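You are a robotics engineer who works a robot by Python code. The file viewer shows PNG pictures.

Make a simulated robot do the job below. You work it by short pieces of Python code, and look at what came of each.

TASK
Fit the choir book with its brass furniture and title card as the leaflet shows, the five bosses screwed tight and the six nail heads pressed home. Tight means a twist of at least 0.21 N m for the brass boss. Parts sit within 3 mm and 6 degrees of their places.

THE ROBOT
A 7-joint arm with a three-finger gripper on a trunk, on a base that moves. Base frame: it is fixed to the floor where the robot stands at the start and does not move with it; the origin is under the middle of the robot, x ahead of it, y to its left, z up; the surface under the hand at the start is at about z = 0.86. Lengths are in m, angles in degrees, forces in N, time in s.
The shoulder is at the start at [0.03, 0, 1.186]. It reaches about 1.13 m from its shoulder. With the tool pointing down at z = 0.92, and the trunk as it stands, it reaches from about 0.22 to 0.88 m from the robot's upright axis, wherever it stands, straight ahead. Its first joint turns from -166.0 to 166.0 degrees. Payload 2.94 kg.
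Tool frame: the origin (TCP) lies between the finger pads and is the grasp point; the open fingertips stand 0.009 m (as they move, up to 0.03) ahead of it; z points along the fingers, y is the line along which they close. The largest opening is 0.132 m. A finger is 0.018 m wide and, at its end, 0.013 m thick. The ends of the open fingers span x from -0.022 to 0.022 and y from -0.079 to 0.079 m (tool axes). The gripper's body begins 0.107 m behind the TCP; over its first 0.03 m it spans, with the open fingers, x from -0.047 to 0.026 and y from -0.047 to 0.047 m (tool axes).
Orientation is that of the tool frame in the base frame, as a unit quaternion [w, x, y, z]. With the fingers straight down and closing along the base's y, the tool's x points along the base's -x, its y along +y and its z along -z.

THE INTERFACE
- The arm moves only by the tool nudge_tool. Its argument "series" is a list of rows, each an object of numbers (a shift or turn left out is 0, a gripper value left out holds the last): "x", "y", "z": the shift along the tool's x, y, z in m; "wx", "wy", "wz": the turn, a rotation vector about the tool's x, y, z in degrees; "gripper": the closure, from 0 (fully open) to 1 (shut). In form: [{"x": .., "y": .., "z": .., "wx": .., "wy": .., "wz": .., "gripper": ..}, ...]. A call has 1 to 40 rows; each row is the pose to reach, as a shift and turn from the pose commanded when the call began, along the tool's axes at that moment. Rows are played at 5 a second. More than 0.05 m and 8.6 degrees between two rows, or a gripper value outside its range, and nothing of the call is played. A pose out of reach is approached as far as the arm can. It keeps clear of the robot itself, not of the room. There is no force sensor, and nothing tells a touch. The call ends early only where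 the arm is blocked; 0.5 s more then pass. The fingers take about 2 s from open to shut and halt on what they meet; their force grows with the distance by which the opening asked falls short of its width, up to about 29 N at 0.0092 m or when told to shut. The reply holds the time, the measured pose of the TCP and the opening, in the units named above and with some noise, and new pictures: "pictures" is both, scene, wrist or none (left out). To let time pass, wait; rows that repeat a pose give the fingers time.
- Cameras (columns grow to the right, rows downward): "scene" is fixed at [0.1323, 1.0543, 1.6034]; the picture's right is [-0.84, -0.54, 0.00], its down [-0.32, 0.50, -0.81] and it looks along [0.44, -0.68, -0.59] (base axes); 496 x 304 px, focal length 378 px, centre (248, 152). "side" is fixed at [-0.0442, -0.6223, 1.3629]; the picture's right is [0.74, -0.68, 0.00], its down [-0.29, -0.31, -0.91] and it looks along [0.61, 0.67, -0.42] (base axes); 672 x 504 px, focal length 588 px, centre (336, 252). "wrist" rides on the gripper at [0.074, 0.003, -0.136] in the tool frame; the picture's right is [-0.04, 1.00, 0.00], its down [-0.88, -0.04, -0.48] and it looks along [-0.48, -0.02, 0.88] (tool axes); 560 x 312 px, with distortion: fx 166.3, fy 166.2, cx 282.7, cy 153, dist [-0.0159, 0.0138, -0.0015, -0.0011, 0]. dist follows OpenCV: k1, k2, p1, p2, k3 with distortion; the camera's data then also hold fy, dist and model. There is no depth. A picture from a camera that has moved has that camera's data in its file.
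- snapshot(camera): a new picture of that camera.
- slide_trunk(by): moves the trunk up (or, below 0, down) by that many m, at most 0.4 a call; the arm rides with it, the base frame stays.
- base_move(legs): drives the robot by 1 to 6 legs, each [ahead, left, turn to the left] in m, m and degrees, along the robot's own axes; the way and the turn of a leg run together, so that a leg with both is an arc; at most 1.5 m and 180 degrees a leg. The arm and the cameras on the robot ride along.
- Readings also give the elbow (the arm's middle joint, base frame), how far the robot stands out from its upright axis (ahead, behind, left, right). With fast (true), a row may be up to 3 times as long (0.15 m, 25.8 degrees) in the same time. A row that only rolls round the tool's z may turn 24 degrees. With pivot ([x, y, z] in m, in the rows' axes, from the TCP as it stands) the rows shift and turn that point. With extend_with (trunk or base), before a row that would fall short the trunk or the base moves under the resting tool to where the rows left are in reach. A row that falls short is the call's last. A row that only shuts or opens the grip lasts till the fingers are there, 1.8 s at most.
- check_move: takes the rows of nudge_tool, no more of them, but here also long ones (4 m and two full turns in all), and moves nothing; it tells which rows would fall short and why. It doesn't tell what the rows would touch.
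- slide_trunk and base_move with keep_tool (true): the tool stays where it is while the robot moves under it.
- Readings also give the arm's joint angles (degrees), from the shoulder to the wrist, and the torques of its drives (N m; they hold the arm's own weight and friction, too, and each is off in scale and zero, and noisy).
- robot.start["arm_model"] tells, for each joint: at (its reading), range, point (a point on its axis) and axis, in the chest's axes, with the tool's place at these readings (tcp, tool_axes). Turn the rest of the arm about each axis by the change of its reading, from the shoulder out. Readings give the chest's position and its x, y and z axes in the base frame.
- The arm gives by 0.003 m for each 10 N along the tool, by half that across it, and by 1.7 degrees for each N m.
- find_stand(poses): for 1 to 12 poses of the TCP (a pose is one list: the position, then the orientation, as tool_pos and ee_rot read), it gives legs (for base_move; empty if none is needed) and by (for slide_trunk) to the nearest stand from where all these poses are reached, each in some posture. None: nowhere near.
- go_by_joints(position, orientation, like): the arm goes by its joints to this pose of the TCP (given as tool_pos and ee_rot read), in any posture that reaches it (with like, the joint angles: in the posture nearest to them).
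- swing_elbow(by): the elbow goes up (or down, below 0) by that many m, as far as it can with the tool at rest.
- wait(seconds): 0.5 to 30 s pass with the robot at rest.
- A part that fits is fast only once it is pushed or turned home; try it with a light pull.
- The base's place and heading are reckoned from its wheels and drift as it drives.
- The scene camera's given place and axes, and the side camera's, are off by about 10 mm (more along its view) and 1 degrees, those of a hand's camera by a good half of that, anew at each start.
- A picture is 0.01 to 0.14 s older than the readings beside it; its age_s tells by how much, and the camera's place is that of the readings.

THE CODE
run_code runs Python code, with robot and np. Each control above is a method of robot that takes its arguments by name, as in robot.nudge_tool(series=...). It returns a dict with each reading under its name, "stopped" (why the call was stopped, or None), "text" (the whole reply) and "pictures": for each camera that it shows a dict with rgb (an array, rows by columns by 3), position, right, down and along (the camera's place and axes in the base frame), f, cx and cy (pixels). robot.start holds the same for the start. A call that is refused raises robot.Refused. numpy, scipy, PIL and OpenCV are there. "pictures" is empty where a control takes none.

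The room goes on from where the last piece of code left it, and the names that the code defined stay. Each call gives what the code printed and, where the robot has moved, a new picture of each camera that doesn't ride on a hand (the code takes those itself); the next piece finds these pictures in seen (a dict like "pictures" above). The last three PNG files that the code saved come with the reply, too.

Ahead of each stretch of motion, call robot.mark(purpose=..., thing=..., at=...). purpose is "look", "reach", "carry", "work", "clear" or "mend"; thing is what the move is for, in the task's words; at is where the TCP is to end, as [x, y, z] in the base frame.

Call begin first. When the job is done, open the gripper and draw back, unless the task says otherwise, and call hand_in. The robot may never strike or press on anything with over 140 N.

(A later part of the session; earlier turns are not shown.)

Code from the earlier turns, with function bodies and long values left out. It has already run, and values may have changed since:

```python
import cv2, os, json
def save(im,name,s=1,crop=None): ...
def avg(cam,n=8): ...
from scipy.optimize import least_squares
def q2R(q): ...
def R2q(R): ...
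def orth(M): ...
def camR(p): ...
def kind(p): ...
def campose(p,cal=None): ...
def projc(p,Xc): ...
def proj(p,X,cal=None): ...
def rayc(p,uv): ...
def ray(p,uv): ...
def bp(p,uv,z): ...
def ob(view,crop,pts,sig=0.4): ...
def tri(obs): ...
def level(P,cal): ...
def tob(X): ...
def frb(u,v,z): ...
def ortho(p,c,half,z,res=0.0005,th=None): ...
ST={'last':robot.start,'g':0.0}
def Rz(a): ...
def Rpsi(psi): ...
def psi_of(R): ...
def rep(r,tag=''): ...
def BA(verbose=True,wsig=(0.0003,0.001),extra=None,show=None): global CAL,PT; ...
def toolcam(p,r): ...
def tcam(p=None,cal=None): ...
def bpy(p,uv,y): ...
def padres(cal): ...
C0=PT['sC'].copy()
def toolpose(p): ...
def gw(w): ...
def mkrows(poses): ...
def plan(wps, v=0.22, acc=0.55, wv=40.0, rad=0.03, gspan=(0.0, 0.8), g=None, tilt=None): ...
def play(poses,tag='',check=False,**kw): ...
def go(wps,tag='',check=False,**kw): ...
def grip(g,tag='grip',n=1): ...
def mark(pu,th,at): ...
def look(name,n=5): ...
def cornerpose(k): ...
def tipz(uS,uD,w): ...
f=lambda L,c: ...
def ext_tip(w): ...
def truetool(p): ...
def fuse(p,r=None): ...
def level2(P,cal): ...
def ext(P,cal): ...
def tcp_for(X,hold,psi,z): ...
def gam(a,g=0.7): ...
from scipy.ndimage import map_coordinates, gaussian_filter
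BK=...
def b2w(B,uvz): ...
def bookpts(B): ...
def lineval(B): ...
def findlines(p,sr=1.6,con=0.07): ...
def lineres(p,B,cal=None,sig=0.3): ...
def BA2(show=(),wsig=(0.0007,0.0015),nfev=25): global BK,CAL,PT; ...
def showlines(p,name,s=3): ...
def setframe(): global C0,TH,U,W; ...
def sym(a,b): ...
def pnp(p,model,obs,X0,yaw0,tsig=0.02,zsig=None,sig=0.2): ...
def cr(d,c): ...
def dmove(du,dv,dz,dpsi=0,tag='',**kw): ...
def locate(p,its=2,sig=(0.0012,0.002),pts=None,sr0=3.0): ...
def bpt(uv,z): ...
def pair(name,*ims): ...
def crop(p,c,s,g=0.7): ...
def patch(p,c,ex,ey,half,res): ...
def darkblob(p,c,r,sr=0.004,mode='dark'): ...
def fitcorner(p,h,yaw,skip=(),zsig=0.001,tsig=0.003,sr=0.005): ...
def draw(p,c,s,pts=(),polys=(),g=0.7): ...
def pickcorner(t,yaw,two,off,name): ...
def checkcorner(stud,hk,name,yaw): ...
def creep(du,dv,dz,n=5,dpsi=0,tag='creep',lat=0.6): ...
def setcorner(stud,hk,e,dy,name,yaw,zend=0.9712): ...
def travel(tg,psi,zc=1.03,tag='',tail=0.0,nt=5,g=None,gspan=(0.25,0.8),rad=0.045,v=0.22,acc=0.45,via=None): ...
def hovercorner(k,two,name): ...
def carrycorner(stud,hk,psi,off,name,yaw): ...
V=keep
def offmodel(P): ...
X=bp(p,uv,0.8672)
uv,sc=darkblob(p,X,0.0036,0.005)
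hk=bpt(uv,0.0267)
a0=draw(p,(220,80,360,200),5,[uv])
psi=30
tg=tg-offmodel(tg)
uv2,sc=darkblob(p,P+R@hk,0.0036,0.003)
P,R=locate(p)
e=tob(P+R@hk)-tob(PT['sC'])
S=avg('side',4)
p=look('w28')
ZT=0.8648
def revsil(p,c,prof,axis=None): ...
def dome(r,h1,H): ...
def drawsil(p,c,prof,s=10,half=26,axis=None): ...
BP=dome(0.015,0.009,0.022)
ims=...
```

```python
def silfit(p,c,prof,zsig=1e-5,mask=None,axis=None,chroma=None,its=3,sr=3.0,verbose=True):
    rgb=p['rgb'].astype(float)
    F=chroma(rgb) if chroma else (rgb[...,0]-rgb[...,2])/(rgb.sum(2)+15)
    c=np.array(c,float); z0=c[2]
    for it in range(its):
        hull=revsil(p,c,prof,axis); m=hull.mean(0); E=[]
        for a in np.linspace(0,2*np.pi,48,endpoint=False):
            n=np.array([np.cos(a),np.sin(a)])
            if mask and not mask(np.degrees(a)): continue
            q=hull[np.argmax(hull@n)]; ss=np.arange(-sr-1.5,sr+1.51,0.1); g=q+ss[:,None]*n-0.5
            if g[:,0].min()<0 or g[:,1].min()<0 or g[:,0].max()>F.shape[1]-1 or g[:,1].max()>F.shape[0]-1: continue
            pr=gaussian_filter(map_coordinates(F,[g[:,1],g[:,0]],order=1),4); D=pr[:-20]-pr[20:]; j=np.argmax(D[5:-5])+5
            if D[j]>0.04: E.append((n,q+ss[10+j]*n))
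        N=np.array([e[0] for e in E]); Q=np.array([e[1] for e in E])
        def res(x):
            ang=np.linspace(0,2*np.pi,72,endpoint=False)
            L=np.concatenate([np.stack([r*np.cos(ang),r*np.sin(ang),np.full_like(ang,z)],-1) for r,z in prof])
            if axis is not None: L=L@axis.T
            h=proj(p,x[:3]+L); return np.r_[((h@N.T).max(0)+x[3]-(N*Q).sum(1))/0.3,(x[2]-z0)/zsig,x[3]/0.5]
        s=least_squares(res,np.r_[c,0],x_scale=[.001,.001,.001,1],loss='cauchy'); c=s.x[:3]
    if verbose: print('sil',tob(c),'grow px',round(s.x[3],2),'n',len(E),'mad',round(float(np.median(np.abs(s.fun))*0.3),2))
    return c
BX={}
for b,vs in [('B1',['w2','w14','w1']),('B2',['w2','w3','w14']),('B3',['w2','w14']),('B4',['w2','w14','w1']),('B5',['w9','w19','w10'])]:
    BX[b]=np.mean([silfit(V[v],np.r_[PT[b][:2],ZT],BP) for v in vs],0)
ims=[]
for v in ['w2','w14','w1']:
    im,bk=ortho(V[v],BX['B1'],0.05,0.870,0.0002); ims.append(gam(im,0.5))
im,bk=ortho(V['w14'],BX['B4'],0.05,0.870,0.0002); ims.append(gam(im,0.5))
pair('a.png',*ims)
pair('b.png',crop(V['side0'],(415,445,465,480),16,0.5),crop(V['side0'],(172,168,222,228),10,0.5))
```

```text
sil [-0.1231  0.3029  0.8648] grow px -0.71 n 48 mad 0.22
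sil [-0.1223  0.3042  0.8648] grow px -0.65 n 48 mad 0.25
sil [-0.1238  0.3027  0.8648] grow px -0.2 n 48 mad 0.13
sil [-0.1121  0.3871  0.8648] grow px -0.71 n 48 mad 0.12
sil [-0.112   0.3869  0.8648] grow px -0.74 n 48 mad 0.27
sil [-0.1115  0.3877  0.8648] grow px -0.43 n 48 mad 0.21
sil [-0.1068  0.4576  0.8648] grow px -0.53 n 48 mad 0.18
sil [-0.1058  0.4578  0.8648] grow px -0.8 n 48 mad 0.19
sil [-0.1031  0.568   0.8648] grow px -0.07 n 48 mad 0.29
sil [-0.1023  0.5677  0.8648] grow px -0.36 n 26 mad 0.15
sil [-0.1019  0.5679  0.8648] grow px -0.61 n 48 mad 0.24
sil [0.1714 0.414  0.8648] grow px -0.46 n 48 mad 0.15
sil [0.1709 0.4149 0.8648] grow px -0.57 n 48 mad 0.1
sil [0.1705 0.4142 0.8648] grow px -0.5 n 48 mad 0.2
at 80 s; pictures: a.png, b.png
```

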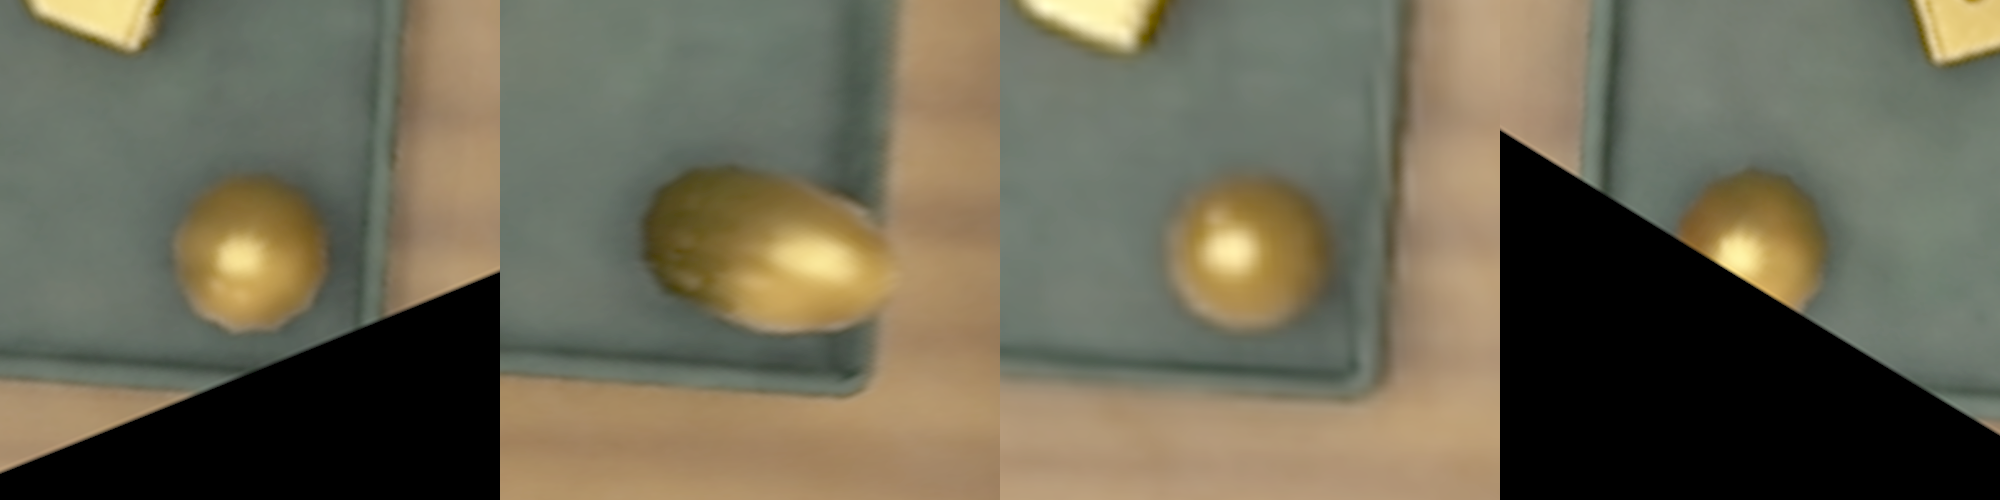

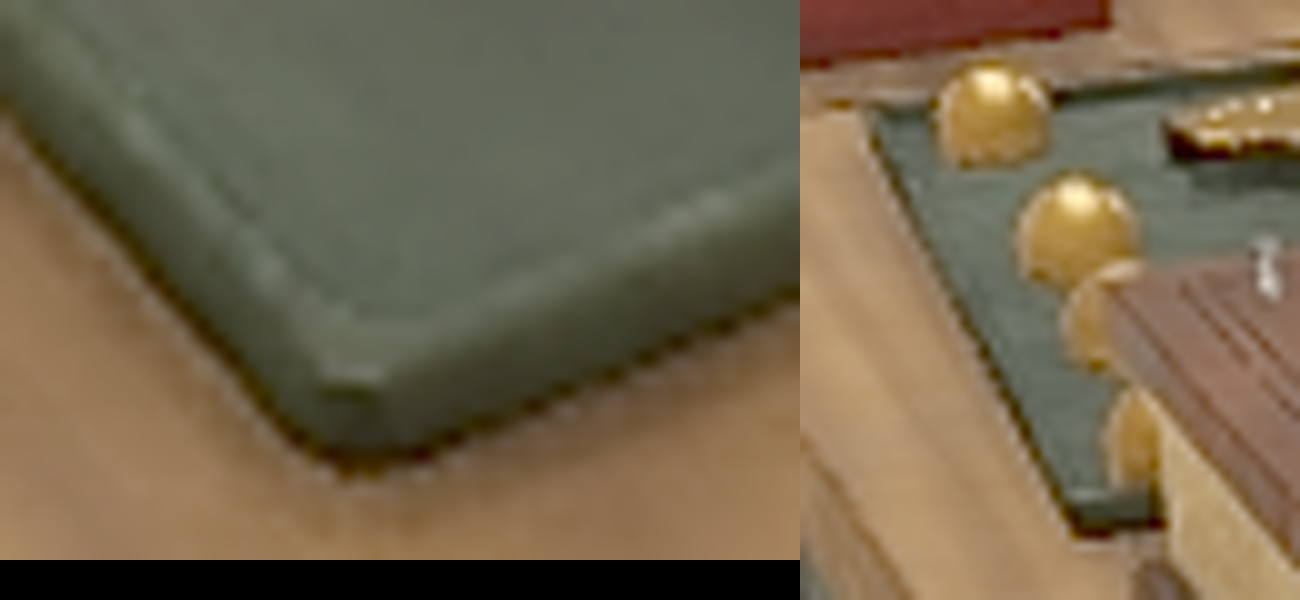

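```python
def travel(tg,psi,zc=1.03,tag='',tail=0.0,nt=5,g=None,gspan=(0.25,0.8),rad=0.045,v=0.22,acc=0.45,spread=(0,1),wv=40.,fast=False):
    up=ST['P'].copy(); up[2]=max(zc,up[2]); ov=tg.copy(); ov[2]=max(zc,tg[2]+tail)
    end=tg+[0,0,tail]; wps=[]; p0=ST['psi']
    if up[2]>ST['P'][2]+1e-4: wps.append((up,p0+(psi-p0)*spread[0]))
    if ov[2]>end[2]+1e-4: wps.append((ov,p0+(psi-p0)*spread[1]))
    wps.append((end,psi))
    ps=plan(wps,rad=rad,v=v,acc=acc,g=g,gspan=gspan,wv=wv); last=ps[-1]
    if tail:
        ps=ps[:-1] if np.linalg.norm(ps[-2][0]-ps[-1][0])<0.004 else ps
        P0=ps[-1][0]
        for i in range(1,nt+1):
            f=1-(1-i/nt)**1.6; ps.append((P0+(tg-P0)*f,last[1],last[2],last[3]))
    return play(ps,tag,**({'fast':True} if fast else {}))
BP=dome(0.0146,0.009,0.0216)
def hoverboss(b,psi,name,**kw):
    tg=BX[b].copy(); tg[2]=0.932; tg-=offmodel(tg)
    mark('reach','brass boss',tg-[0,0,0.033])
    travel(tg,psi,zc=1.012,tag='hover '+b,g=gw(0.042),spread=(0.1,0.8),gspan=(0.3,0.8),**kw)
    p=look(name); fuse(p); locate(p); c=silfit(p,BX[b],BP)
    pair('a.png',drawsil(p,c,BP,s=6,half=45),crop(p,(0,0,560,312),2)); return c
c=hoverboss('B2',178,'w29')
```

```text
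hover B2 t=85.0 book=[-0.11    0.3861  0.9296] psi=178.05 w=0.0418 stop=None err_mm=[-1.2 -2.5 -0.4] rot=[0.   0.   0.05]
   q [-48.8, 18.7, 30.1, 95.9, 0.0, 35.0, -129.5] tq [-1.43, -17.48, -26.79, -9.03, 0.3, 0.2, 0.15]
w29 campose-cmd mm [-3.79 -1.13  0.51] rot [-0.06 -0.01  0.2 ]
locate n_u 0 n_v 0 rms nan adj [0. 0. 0. 0. 0. 0.] sd [1.2 1.2 1.2] tcp [-0.1114  0.3864  0.9301] psi 178.13 true-cmd [-2.5 -1.8  0. ]
sil [-0.1123  0.3867  0.8648] grow px -0.38 n 48 mad 0.19
at 85 s; pictures: scene, side, a.png
```

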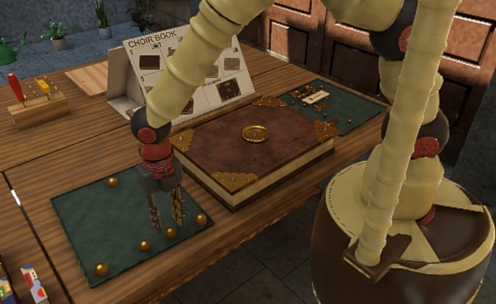

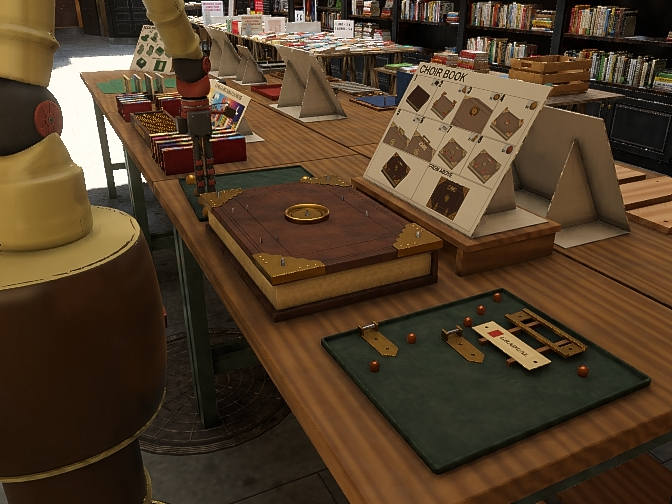

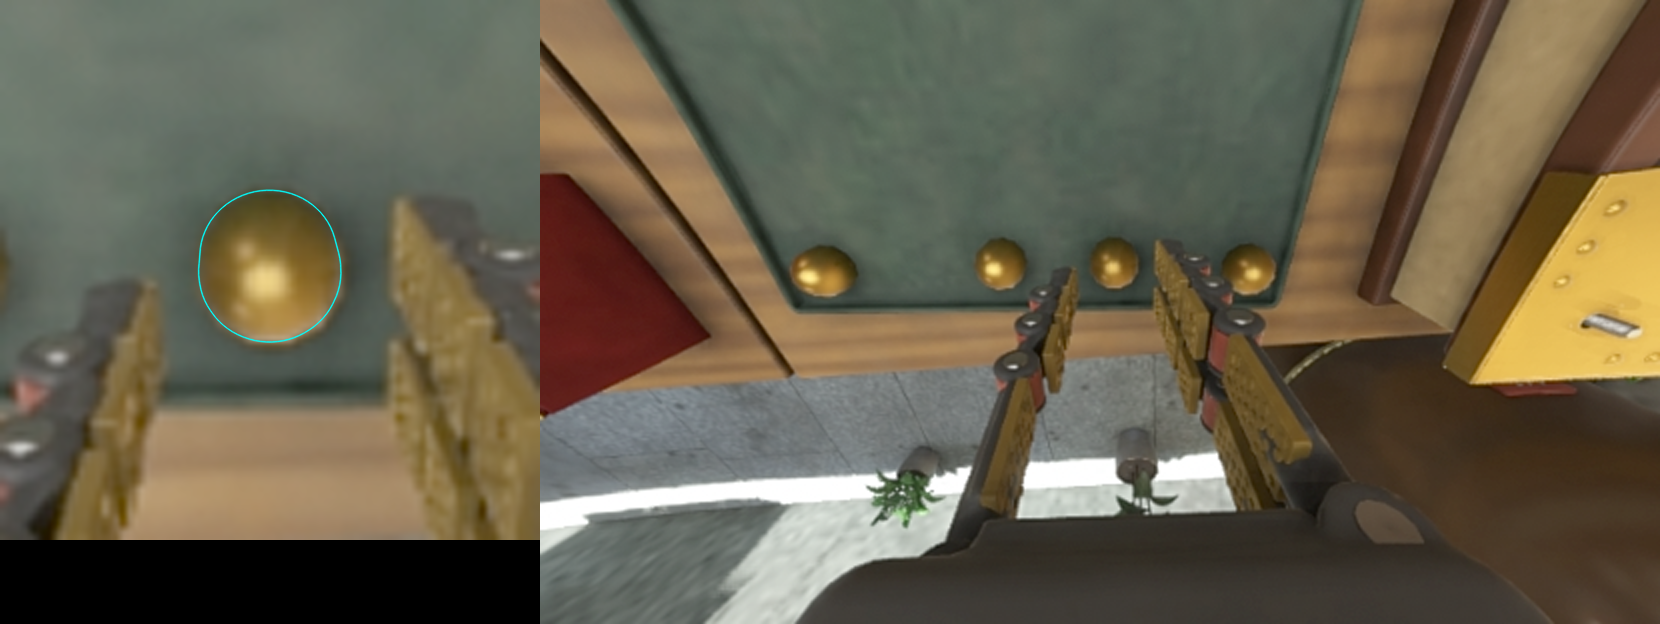

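```python
def pickboss(c,name,hgt=0.003,ask=0.0232):
    tg=c.copy(); tg[2]=ZT+hgt+0.031; 
    go([(tg-offmodel(tg),ST['psi'])],'down',v=0.08,acc=0.2)
    p=look(name); fuse(p); P,R=truetool(p); c=silfit(p,c,BP); hk=R.T@(c-P); print('boss base in tool',hk*1000)
    a=drawsil(p,c,BP,s=8,half=35)
    assert abs(hk[0])<0.003 and abs(hk[1])<0.004
    grip(gw(ask),'close'); q=look(name+'c'); fuse(q); P,R=truetool(q)
    pair('a.png',a,drawsil(q,P+R@[0,0.0002,hk[2]],BP,s=8,half=35)); return hk
hk=pickboss(c,'w30')
```

```text
down t=86.2 book=[-0.1124  0.3867  0.8986] psi=178.06 w=0.0418 stop=None err_mm=[-2.6 -1.2  1. ] rot=[-0.09  0.13  0.05]
   q [-48.9, 21.2, 31.5, 95.1, 0.0, 32.0, -129.4] tq [-1.34, -17.89, -25.82, -8.92, 0.39, 0.1, 0.15]
w30 campose-cmd mm [-3.35 -1.16  1.25] rot [-0.11  0.03  0.03]
sil [-0.1128  0.3865  0.8648] grow px -0.5 n 48 mad 0.21
boss base in tool [-0.0006  0.0216 33.9418]
close t=87.1 book=[-0.1121  0.3869  0.8987] psi=178.06 w=0.0292 stop=None err_mm=[-2.2 -1.1  1.1] rot=[-0.09  0.13  0.05]
   q [-48.8, 21.3, 31.5, 94.9, 0.0, 32.1, -129.4] tq [-1.54, -17.82, -26.21, -8.68, 0.27, 0.2, 0.15]
w30c campose-cmd mm [-2.87  0.02  0.56] rot [-0.13  0.13  0.01]
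at 87 s; pictures: scene, side, a.png
```

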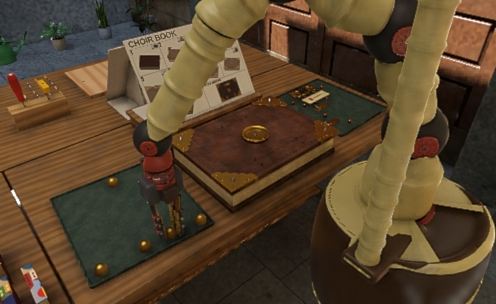

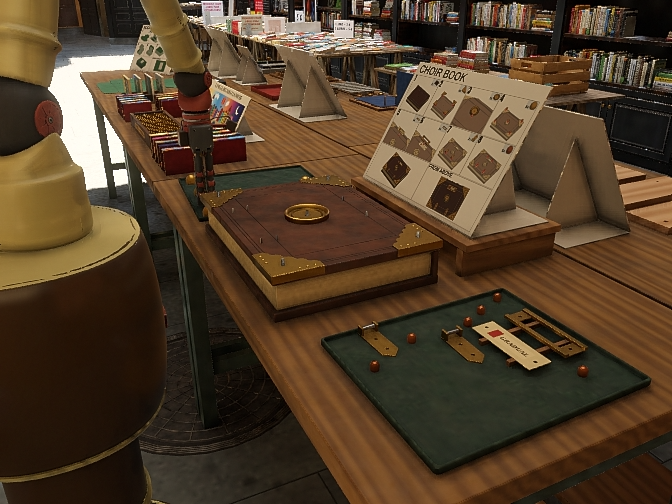

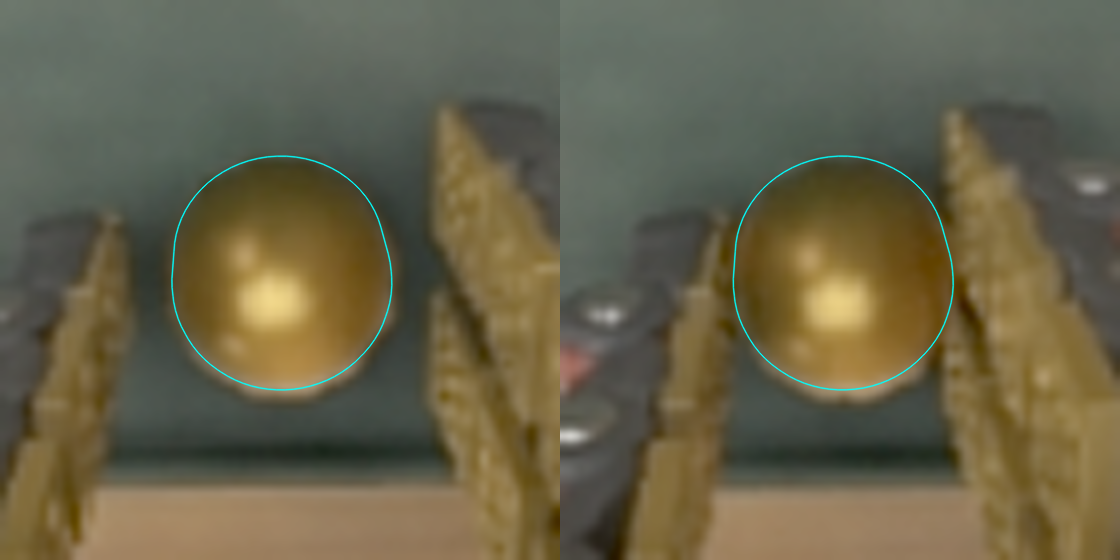

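```python
BP=dome(0.015,0.009,0.022)
HD=C0*0+np.array([0.1606,0.3277,0])
def azim(X):
    d=X-HD; return np.degrees(np.arctan2(d[1],d[0]))+17.7
def carryboss(stud,hk,name,j7=-160):
    psi=azim(PT[stud])-j7
    tg=tcp_for(PT[stud],hk,psi,BK['z']+BK['hs']+0.004+hk[2]); tg=tg-offmodel(tg)
    mark('carry','brass boss',tg-[0,0,0.008])
    travel(tg,psi,zc=1.02,tag='carry',tail=0.01,nt=5,v=0.2,acc=0.35,rad=0.03)
    return checkboss(stud,hk,name)
def checkboss(stud,hk,name,side=True):
    p=look(name); fuse(p); P,R=locate(p); e=tob(P+R@hk)-tob(PT[stud]); e[2]+=BK['hs']/2; print('base - stud foot',e*1000)
    ims=[drawsil(p,P+R@hk,BP,s=7,half=40)]
    for cam,hf,s_ in [('side',20,14),('scene',17,16)]:
        S=avg(cam,3); m=proj(S,PT[stud]+[0,0,0.012]).round().astype(int); ims.append(crop(S,(m[0]-hf,m[1]-hf,m[0]+hf,m[1]+hf),s_))
    pair('a.png',*ims); return e
hk=np.array([-0.0002,0.0002,0.034])
e=carryboss('sNL',hk,'w31')
```

```text
carry t=90.5 book=[-0.1261  0.1897  0.9937] psi=-170.52 w=0.0292 stop=None err_mm=[-3.4 -1.4  0.3] rot=[ 0.35  0.09 -0.03]
   q [-31.4, -2.8, 32.4, 116.4, 0.5, 33.7, -158.7] tq [-0.91, -11.34, -22.68, -9.18, 0.48, 0.06, 0.02]
w31 campose-cmd mm [-5.31 -0.79  1.95] rot [ 0.25 -0.06 -0.05]
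locate n_u 139 n_v 58 rms 0.09 adj [ 2.6  0.2  0.3 -0.  -0.5 -0.3] sd [0.31 0.3  0.28] tcp [-0.1246  0.1907  0.9948] psi -170.54 true-cmd [-1.7 -0.8  1.4]
base - stud foot [ 0.5903  0.6651 17.3523]
at 91 s; pictures: scene, side, a.png
```

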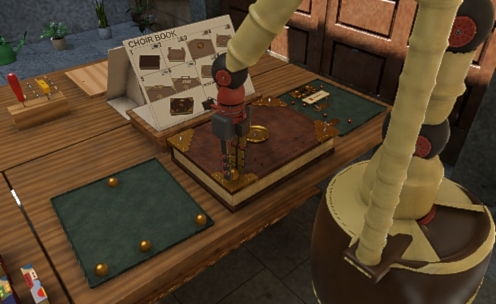

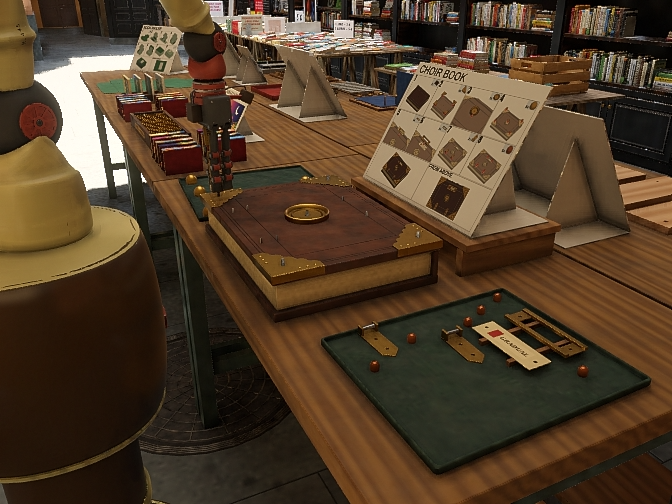

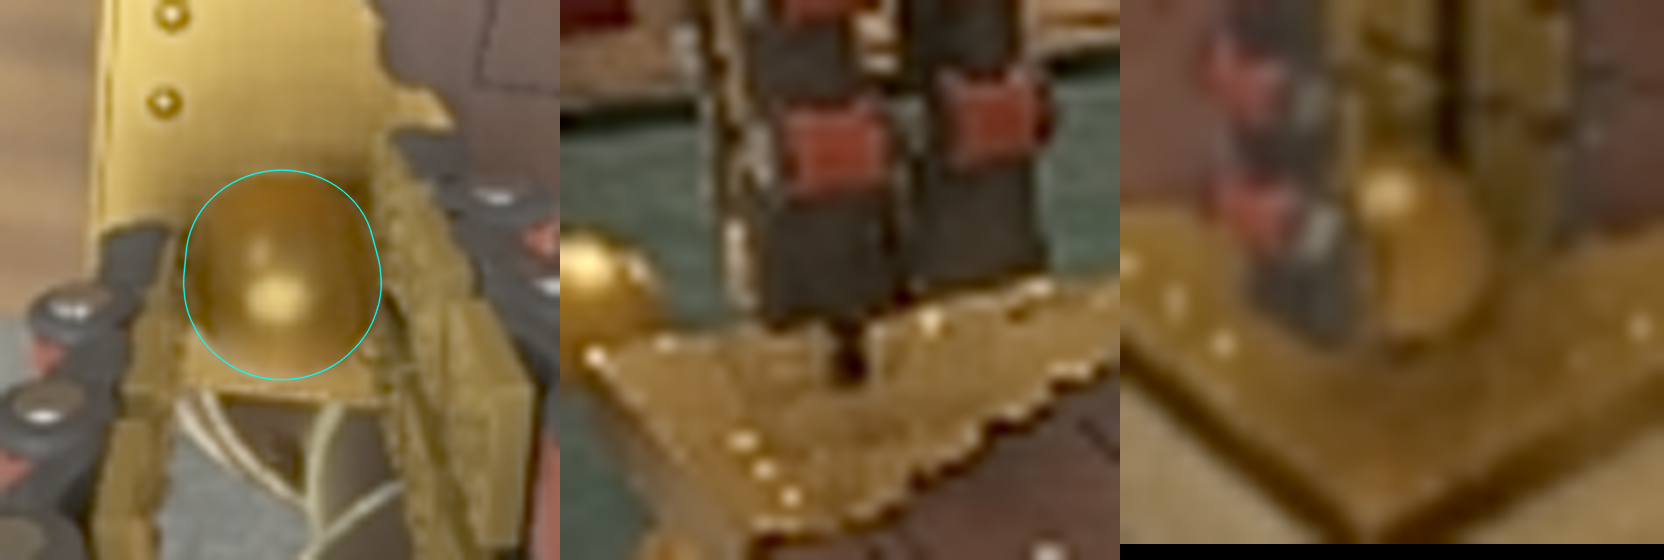

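```python
creep(-e[0]*0.7,-e[1]*0.7,-0.0075,5,lat=0.4)
e=checkboss('sNL',hk,'w32')
```

```text
creep t=91.9 book=[-0.125   0.1881  0.9875] psi=-170.52 w=0.0292 stop=None err_mm=[-2.4 -2.8  1.6] rot=[ 0.34 -0.02 -0.03]
   q [-31.3, -1.3, 31.1, 117.5, 0.6, 32.3, -158.8] tq [-0.78, -11.23, -22.12, -9.42, 0.43, 0.26, 0.06]
w32 campose-cmd mm [-3.93 -0.88  2.82] rot [ 0.29 -0.16 -0.05]
locate n_u 143 n_v 60 rms 0.1 adj [ 1.3  0.1  0.2  0.1 -0.1 -0.3] sd [0.29 0.29 0.26] tcp [-0.1249  0.1894  0.9884] psi -170.54 true-cmd [-1.8 -1.7  2.4]
base - stud foot [ 0.3359 -0.6215 10.8793]
at 92 s; pictures: scene, side, a.png
```

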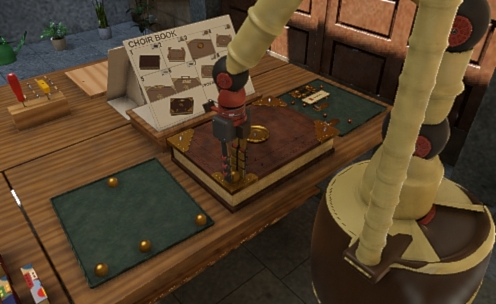

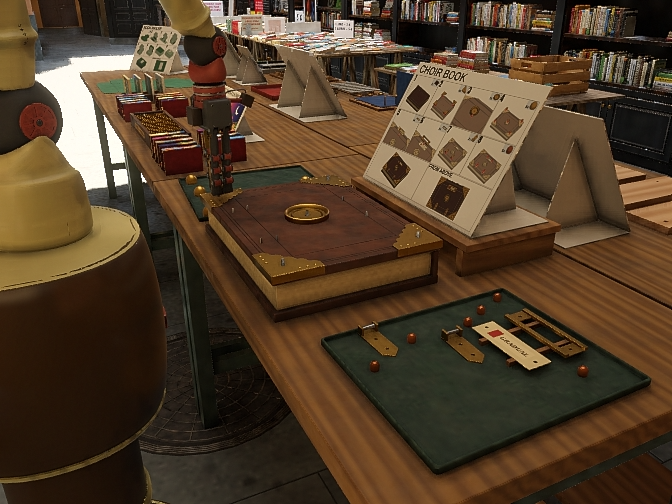

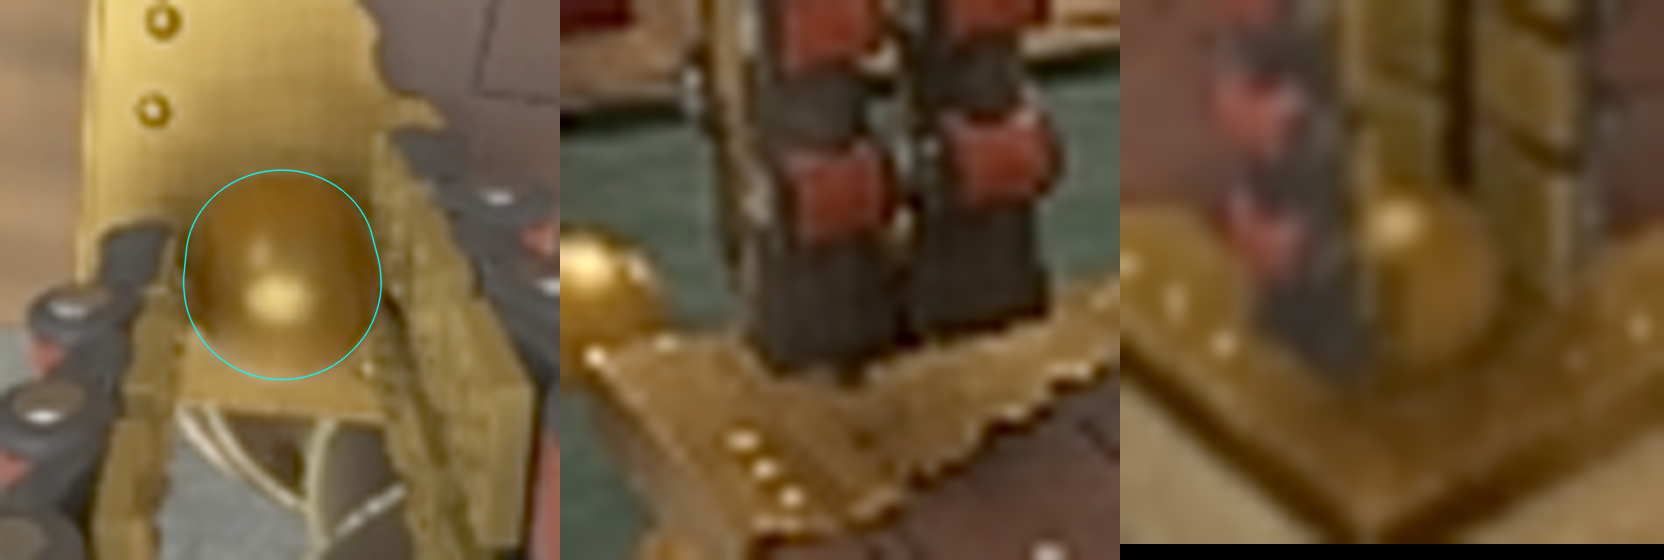

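```python
creep(-e[0]*0.5,-e[1]*0.5,-0.006,4,lat=0.4)
e=checkboss('sNL',hk,'w33')
```

```text
creep t=92.9 book=[-0.126   0.1906  0.9834] psi=-170.75 w=0.0292 stop=None err_mm=[-2.5 -0.5  3.5] rot=[ 0.33 -0.25 -0.27]
   q [-31.3, -0.9, 31.4, 117.3, 0.8, 31.7, -159.0] tq [-0.22, -8.97, -18.21, -6.53, -0.45, 0.49, 0.09]
w33 campose-cmd mm [-2.18 -0.94  4.07] rot [ 0.43 -0.23 -0.09]
locate n_u 146 n_v 60 rms 0.12 adj [ 1.3 -0.4  0.3 -0.2  0.3  1. ] sd [0.28 0.28 0.26] tcp [-0.1245  0.1904  0.984 ] psi -170.61 true-cmd [-1.1 -1.2  4.1]
base - stud foot [0.8023 0.4271 6.5348]
at 93 s; pictures: scene, side, a.png
```

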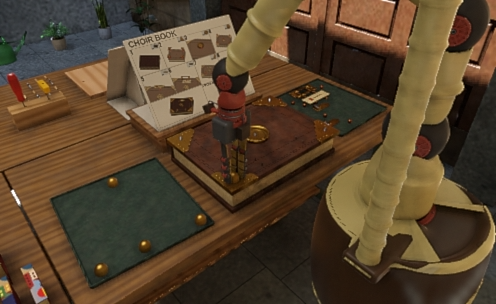

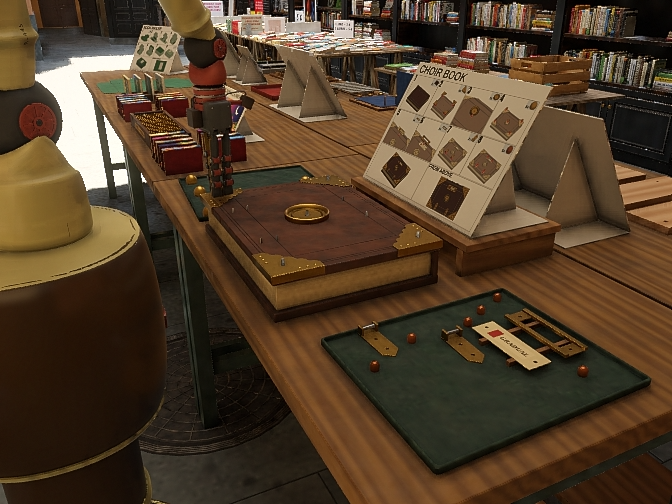

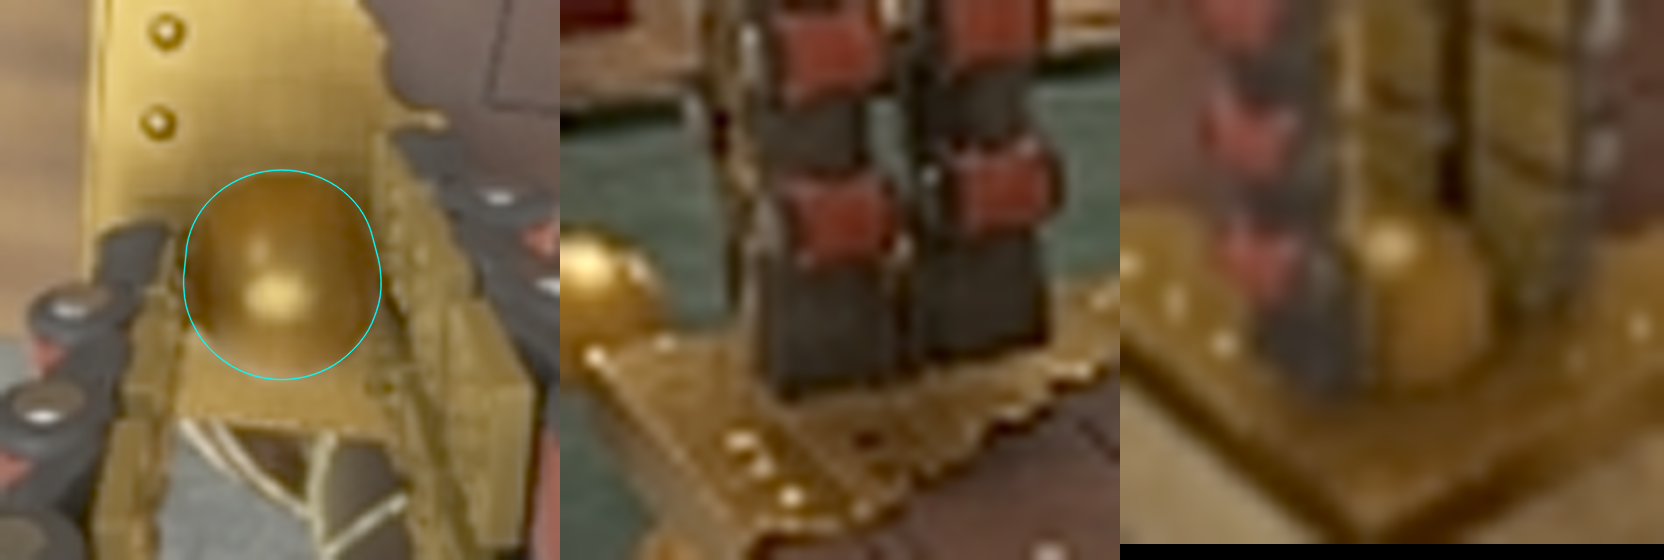

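```python
def roll(deg,dz=0,step=22,tag='turn',g=None):
    n=int(np.ceil(abs(deg)/step))+ (1 if abs(deg)>40 else 0); 
    w=np.ones(n); 
    if n>2: w[0]=w[-1]=0.5
    f=np.cumsum(w)/w.sum()
    ps=[(ST['P']+ST['R'][:,2]*(-dz*x),ST['R']@Rz(deg*x),ST['g'] if g is None else g,deg*x) for x in f]
    return play(ps,tag)
mark('work','brass boss',ST['P'])
r=roll(160)
e=checkboss('sNL',hk,'w34')
```

```text
turn t=95.1 book=[-0.1263  0.189   0.9818] psi=29.44 w=0.0285 stop=None err_mm=[-3.2 -2.   1.9] rot=[-0.34 -0.04 -0.07]
   q [-31.9, -0.9, 32.0, 116.6, -0.6, 32.3, 2.7] tq [-2.84, -9.19, -19.93, -8.38, 1.0, -1.11, 0.13]
w34 campose-cmd mm [-3.99 -0.07  4.35] rot [-0.31  0.03  0.09]
locate n_u 209 n_v 20 rms 0.1 adj [ 1.  -1.6  0.4 -1.1  2.7  9.1] sd [0.17 0.24 0.3 ] tcp [-0.1262  0.1889  0.9832] psi 30.05 true-cmd [-3.1 -2.1  3.3]
base - stud foot [-0.7107 -1.0457  5.7567]
at 95 s; pictures: scene, side, a.png
```

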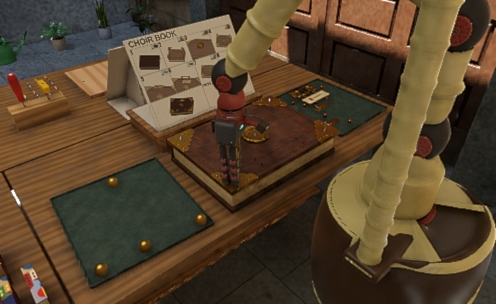

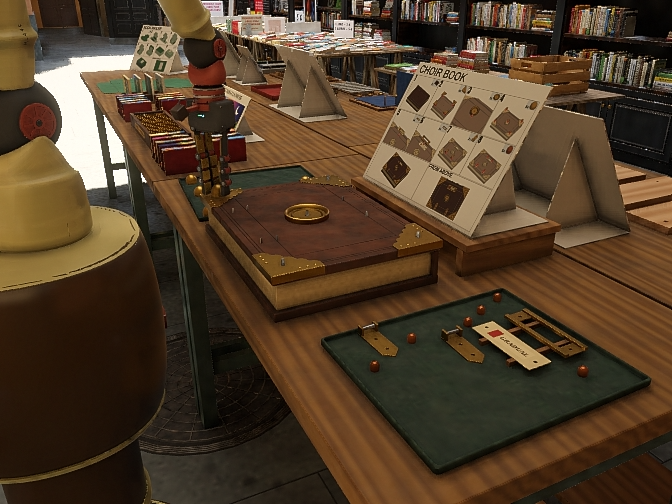

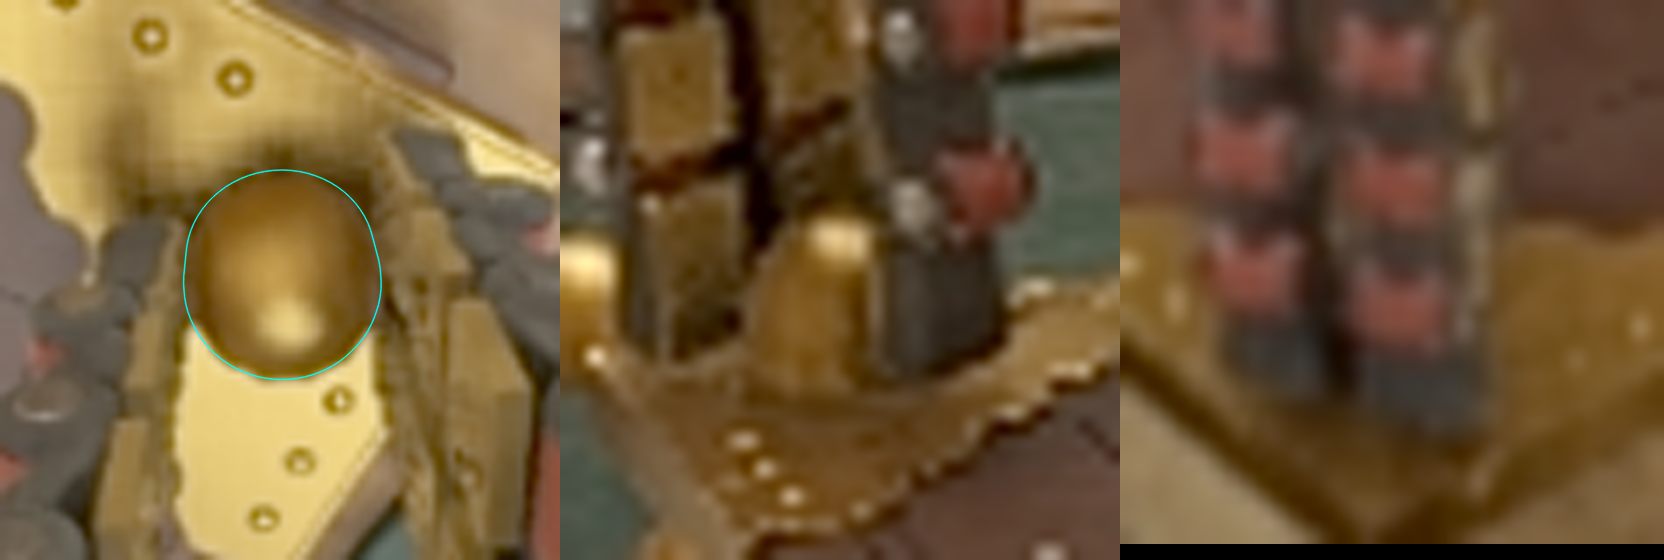

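```python
def bookshift():
    S=avg('side',4); out=[]
    for c in [(275,285,330,322),(395,262,445,295)]:
        a=cv2.cvtColor(V['side0']['rgb'],cv2.COLOR_RGB2GRAY).astype(np.float32)[c[1]:c[3],c[0]:c[2]]; b=cv2.cvtColor(S['rgb'],cv2.COLOR_RGB2GRAY).astype(np.float32)[c[1]:c[3],c[0]:c[2]]
        try: out.append(cv2.findTransformECC(a,b,np.eye(2,3,dtype=np.float32),cv2.MOTION_TRANSLATION)[1][:,2])
        except Exception as ex: out.append(None)
    print('book shift px',out)
bookshift()
try: r=roll(160,-0.001)
except robot.Refused as ex: print(ex)
e=checkboss('sNL',hk,'w35')
```

```text
book shift px [array([ 0.549 , -0.0703], dtype=float32), array([-0.0778, -0.1408], dtype=float32)]
turn t=97.3 book=[-0.1253  0.1899  0.9828] psi=-130.33 w=0.0285 stop=None err_mm=[-2.  -1.4  3.9] rot=[0.19 0.17 0.15]
   q [-31.5, -0.9, 32.7, 116.3, 0.4, 31.7, 161.5] tq [-0.92, -9.12, -19.02, -6.04, -0.04, 0.27, 0.1]
w35 campose-cmd mm [-3.09 -1.75  3.49] rot [ 0.03  0.04 -0.  ]
locate n_u 20 n_v 137 rms 0.1 adj [ 0.8  1.5 -0.1  0.6 -1.3  6.9] sd [0.38 0.08 0.29] tcp [-0.1249  0.1911  0.9825] psi -130.01 true-cmd [-1.2 -0.4  3.5]
base - stud foot [0.4984 0.9349 4.9594]
at 97 s; pictures: scene, side, a.png
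```

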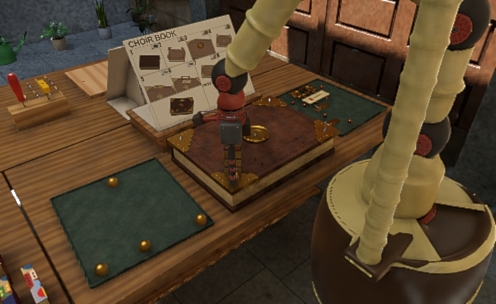

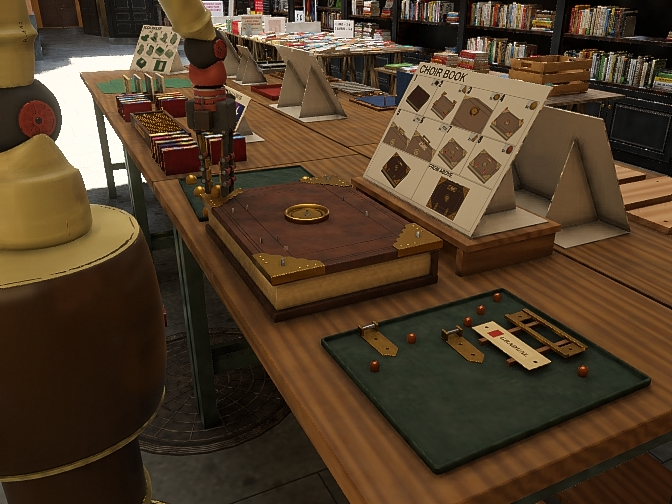

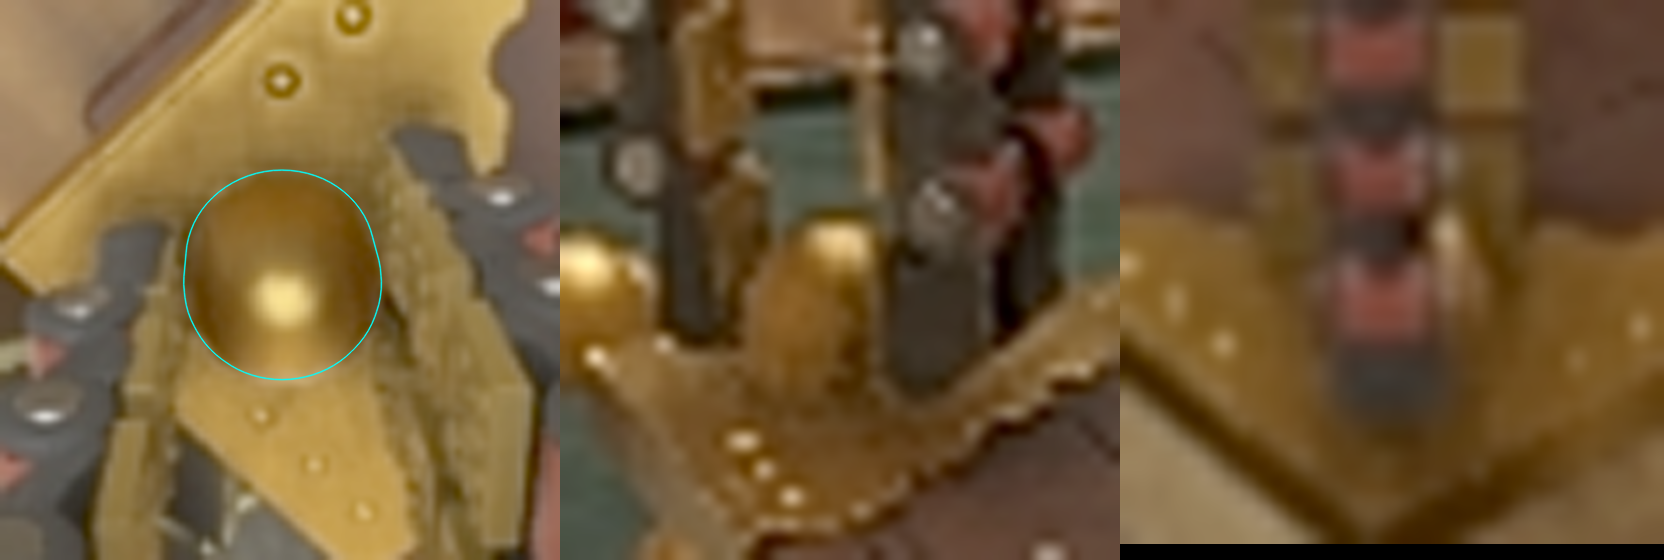

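```python
def rollposes(P,R,g,h0,deg,dz=0,step=23):
    n=int(np.ceil(abs(deg)/step))+(1 if abs(deg)>40 else 0); w=np.ones(n)
    if n>2: w[0]=w[-1]=0.5
    f=np.cumsum(w)/w.sum()
    return [(P+R[:,2]*(-dz*x),R@Rz(deg*x),g,h0+deg*x) for x in f]
def regrip(back,dz=0.0,wopen=0.0365,ask=0.0228):
    ps=[(ST['P'],ST['R'],gw(wopen),0)]
    ps+=rollposes(ST['P'],ST['R'],gw(wopen),0,-back,dz)
    ps.append((ps[-1][0],ps[-1][1],gw(ask),ps[-1][3]))
    return play(ps,'regrip')
r=regrip(322,0.001)
e=checkboss('sNL',hk,'w36'); os.rename('a.png','b.png')
r=roll(165,-0.0008)
e=checkboss('sNL',hk,'w37')
```

```text
regrip t=102.3 book=[-0.1255  0.191   0.9802] psi=-168.22 w=0.0291 stop=None err_mm=[-1.9 -0.3  0.3] rot=[0.   0.   0.26]
   q [-31.5, -1.5, 34.1, 115.6, 0.1, 31.7, -160.6] tq [-0.25, -11.55, -22.09, -7.94, -0.13, 0.55, 0.05]
w36 campose-cmd mm [-2.42 -0.95  0.92] rot [ 0.05 -0.04  0.17]
locate n_u 140 n_v 61 rms 0.1 adj [ 1.9 -0.2 -0.2 -0.2 -0.1  0.1] sd [0.28 0.28 0.25] tcp [-0.1238  0.191   0.9803] psi -168.26 true-cmd [-0.2 -0.8  0.4]
base - stud foot [1.4595 0.7843 2.8384]
turn t=104.5 book=[-0.1259  0.1889  0.98  ] psi=26.23 w=0.0291 stop=None err_mm=[-2.9 -2.2  0.9] rot=[-0.23 -0.02 -0.29]
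   q [-31.7, -1.9, 34.5, 115.6, -0.5, 31.6, 5.7] tq [-1.76, -11.42, -23.42, -9.21, 1.2, 0.07, 0.12]
w37 campose-cmd mm [-2.5  -2.03  1.04] rot [-0.23 -0.16 -0.37]
locate n_u 223 n_v 26 rms 0.11 adj [ 0.2 -1.  -0.1 -1.6  2.6 14.3] sd [0.16 0.23 0.29] tcp [-0.1261  0.1888  0.9798] psi 27.0 true-cmd [-3.1 -2.2  0.6]
base - stud foot [-0.5844 -1.098   2.2731]
at 105 s; pictures: scene, side, b.png, a.png
```

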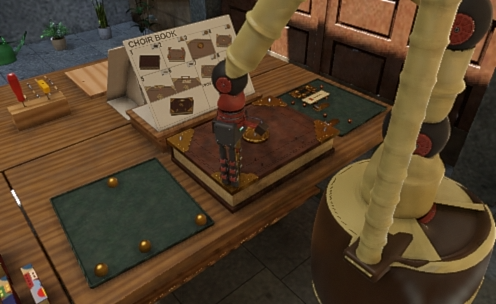

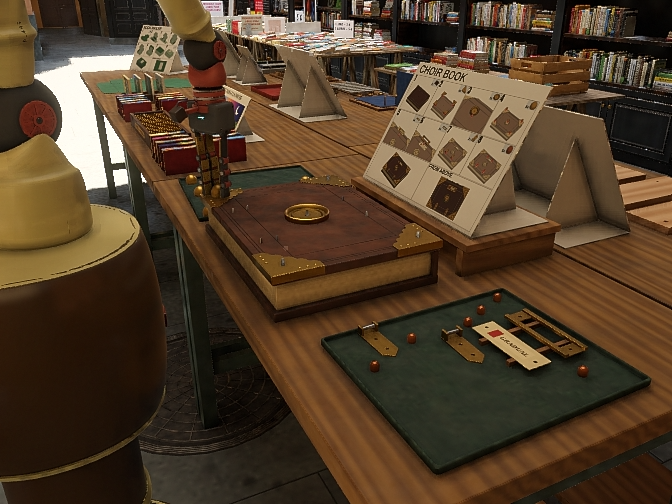

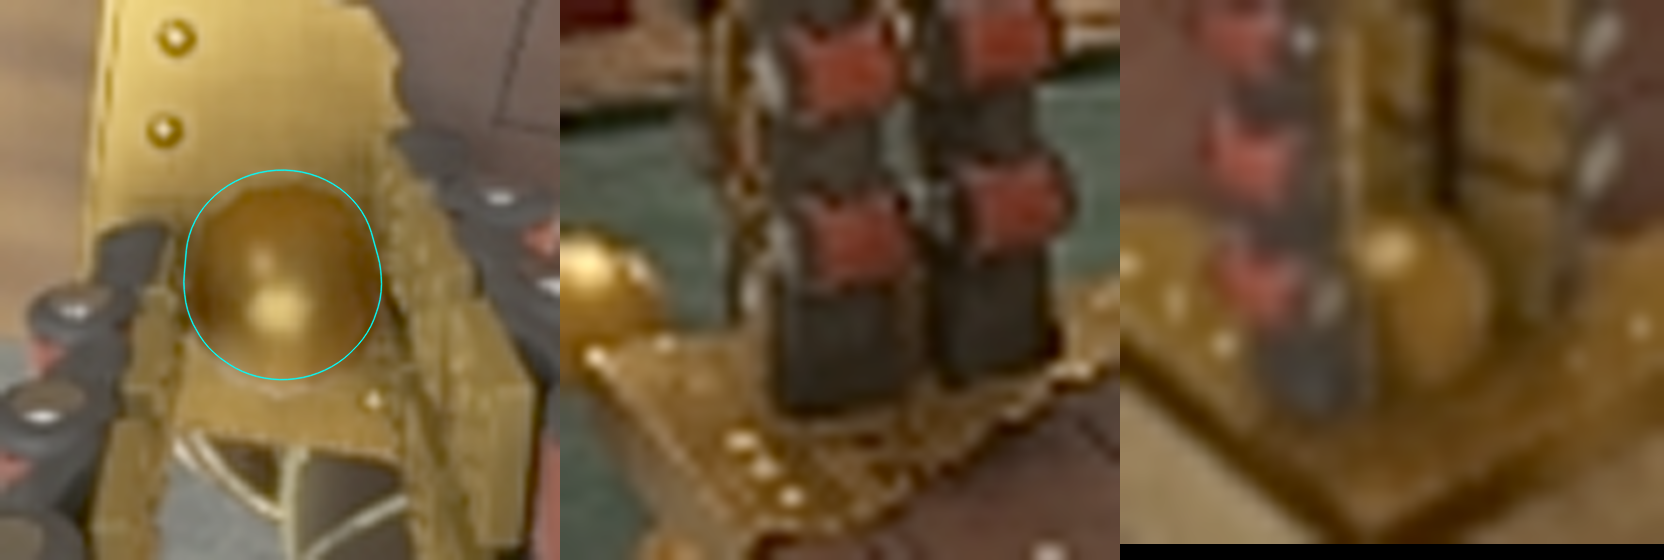

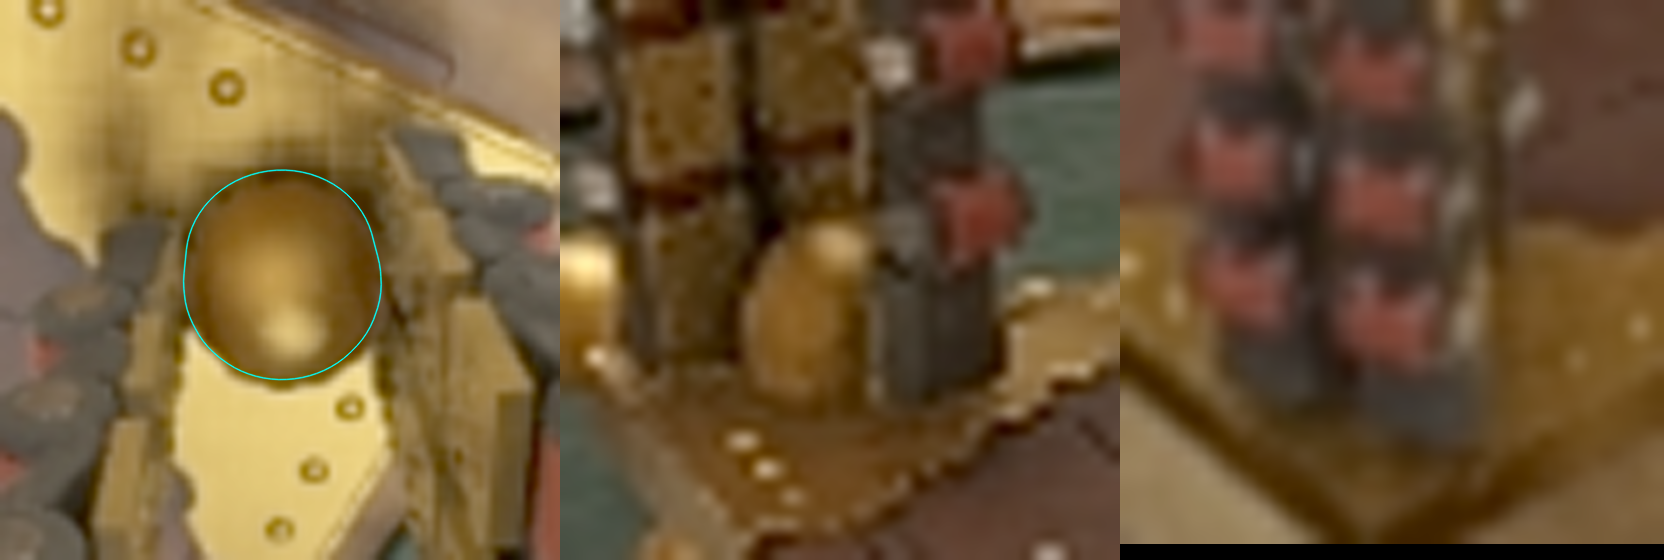

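```python
r=roll(160,-0.0005)
e=checkboss('sNL',hk,'w38')
```

```text
turn t=106.7 book=[-0.1252  0.1906  0.9797] psi=-133.67 w=0.0291 stop=None err_mm=[-1.7 -0.8  1.1] rot=[ 0.3   0.2  -0.19]
   q [-31.3, -1.9, 34.8, 115.2, 0.7, 31.7, 164.2] tq [-0.18, -11.59, -23.04, -8.89, -0.39, 0.1, 0.08]
w38 campose-cmd mm [-2.59 -0.49  1.54] rot [ 0.31  0.23 -0.22]
locate n_u 24 n_v 130 rms 0.14 adj [ 0.4  1.1 -0.7 -0.3 -0.7 12. ] sd [0.34 0.08 0.28] tcp [-0.1248  0.1912  0.9793] psi -133.0 true-cmd [-1.1 -0.3  0.6]
base - stud foot [0.4462 1.0591 1.7654]
at 107 s; pictures: scene, side, a.png
```

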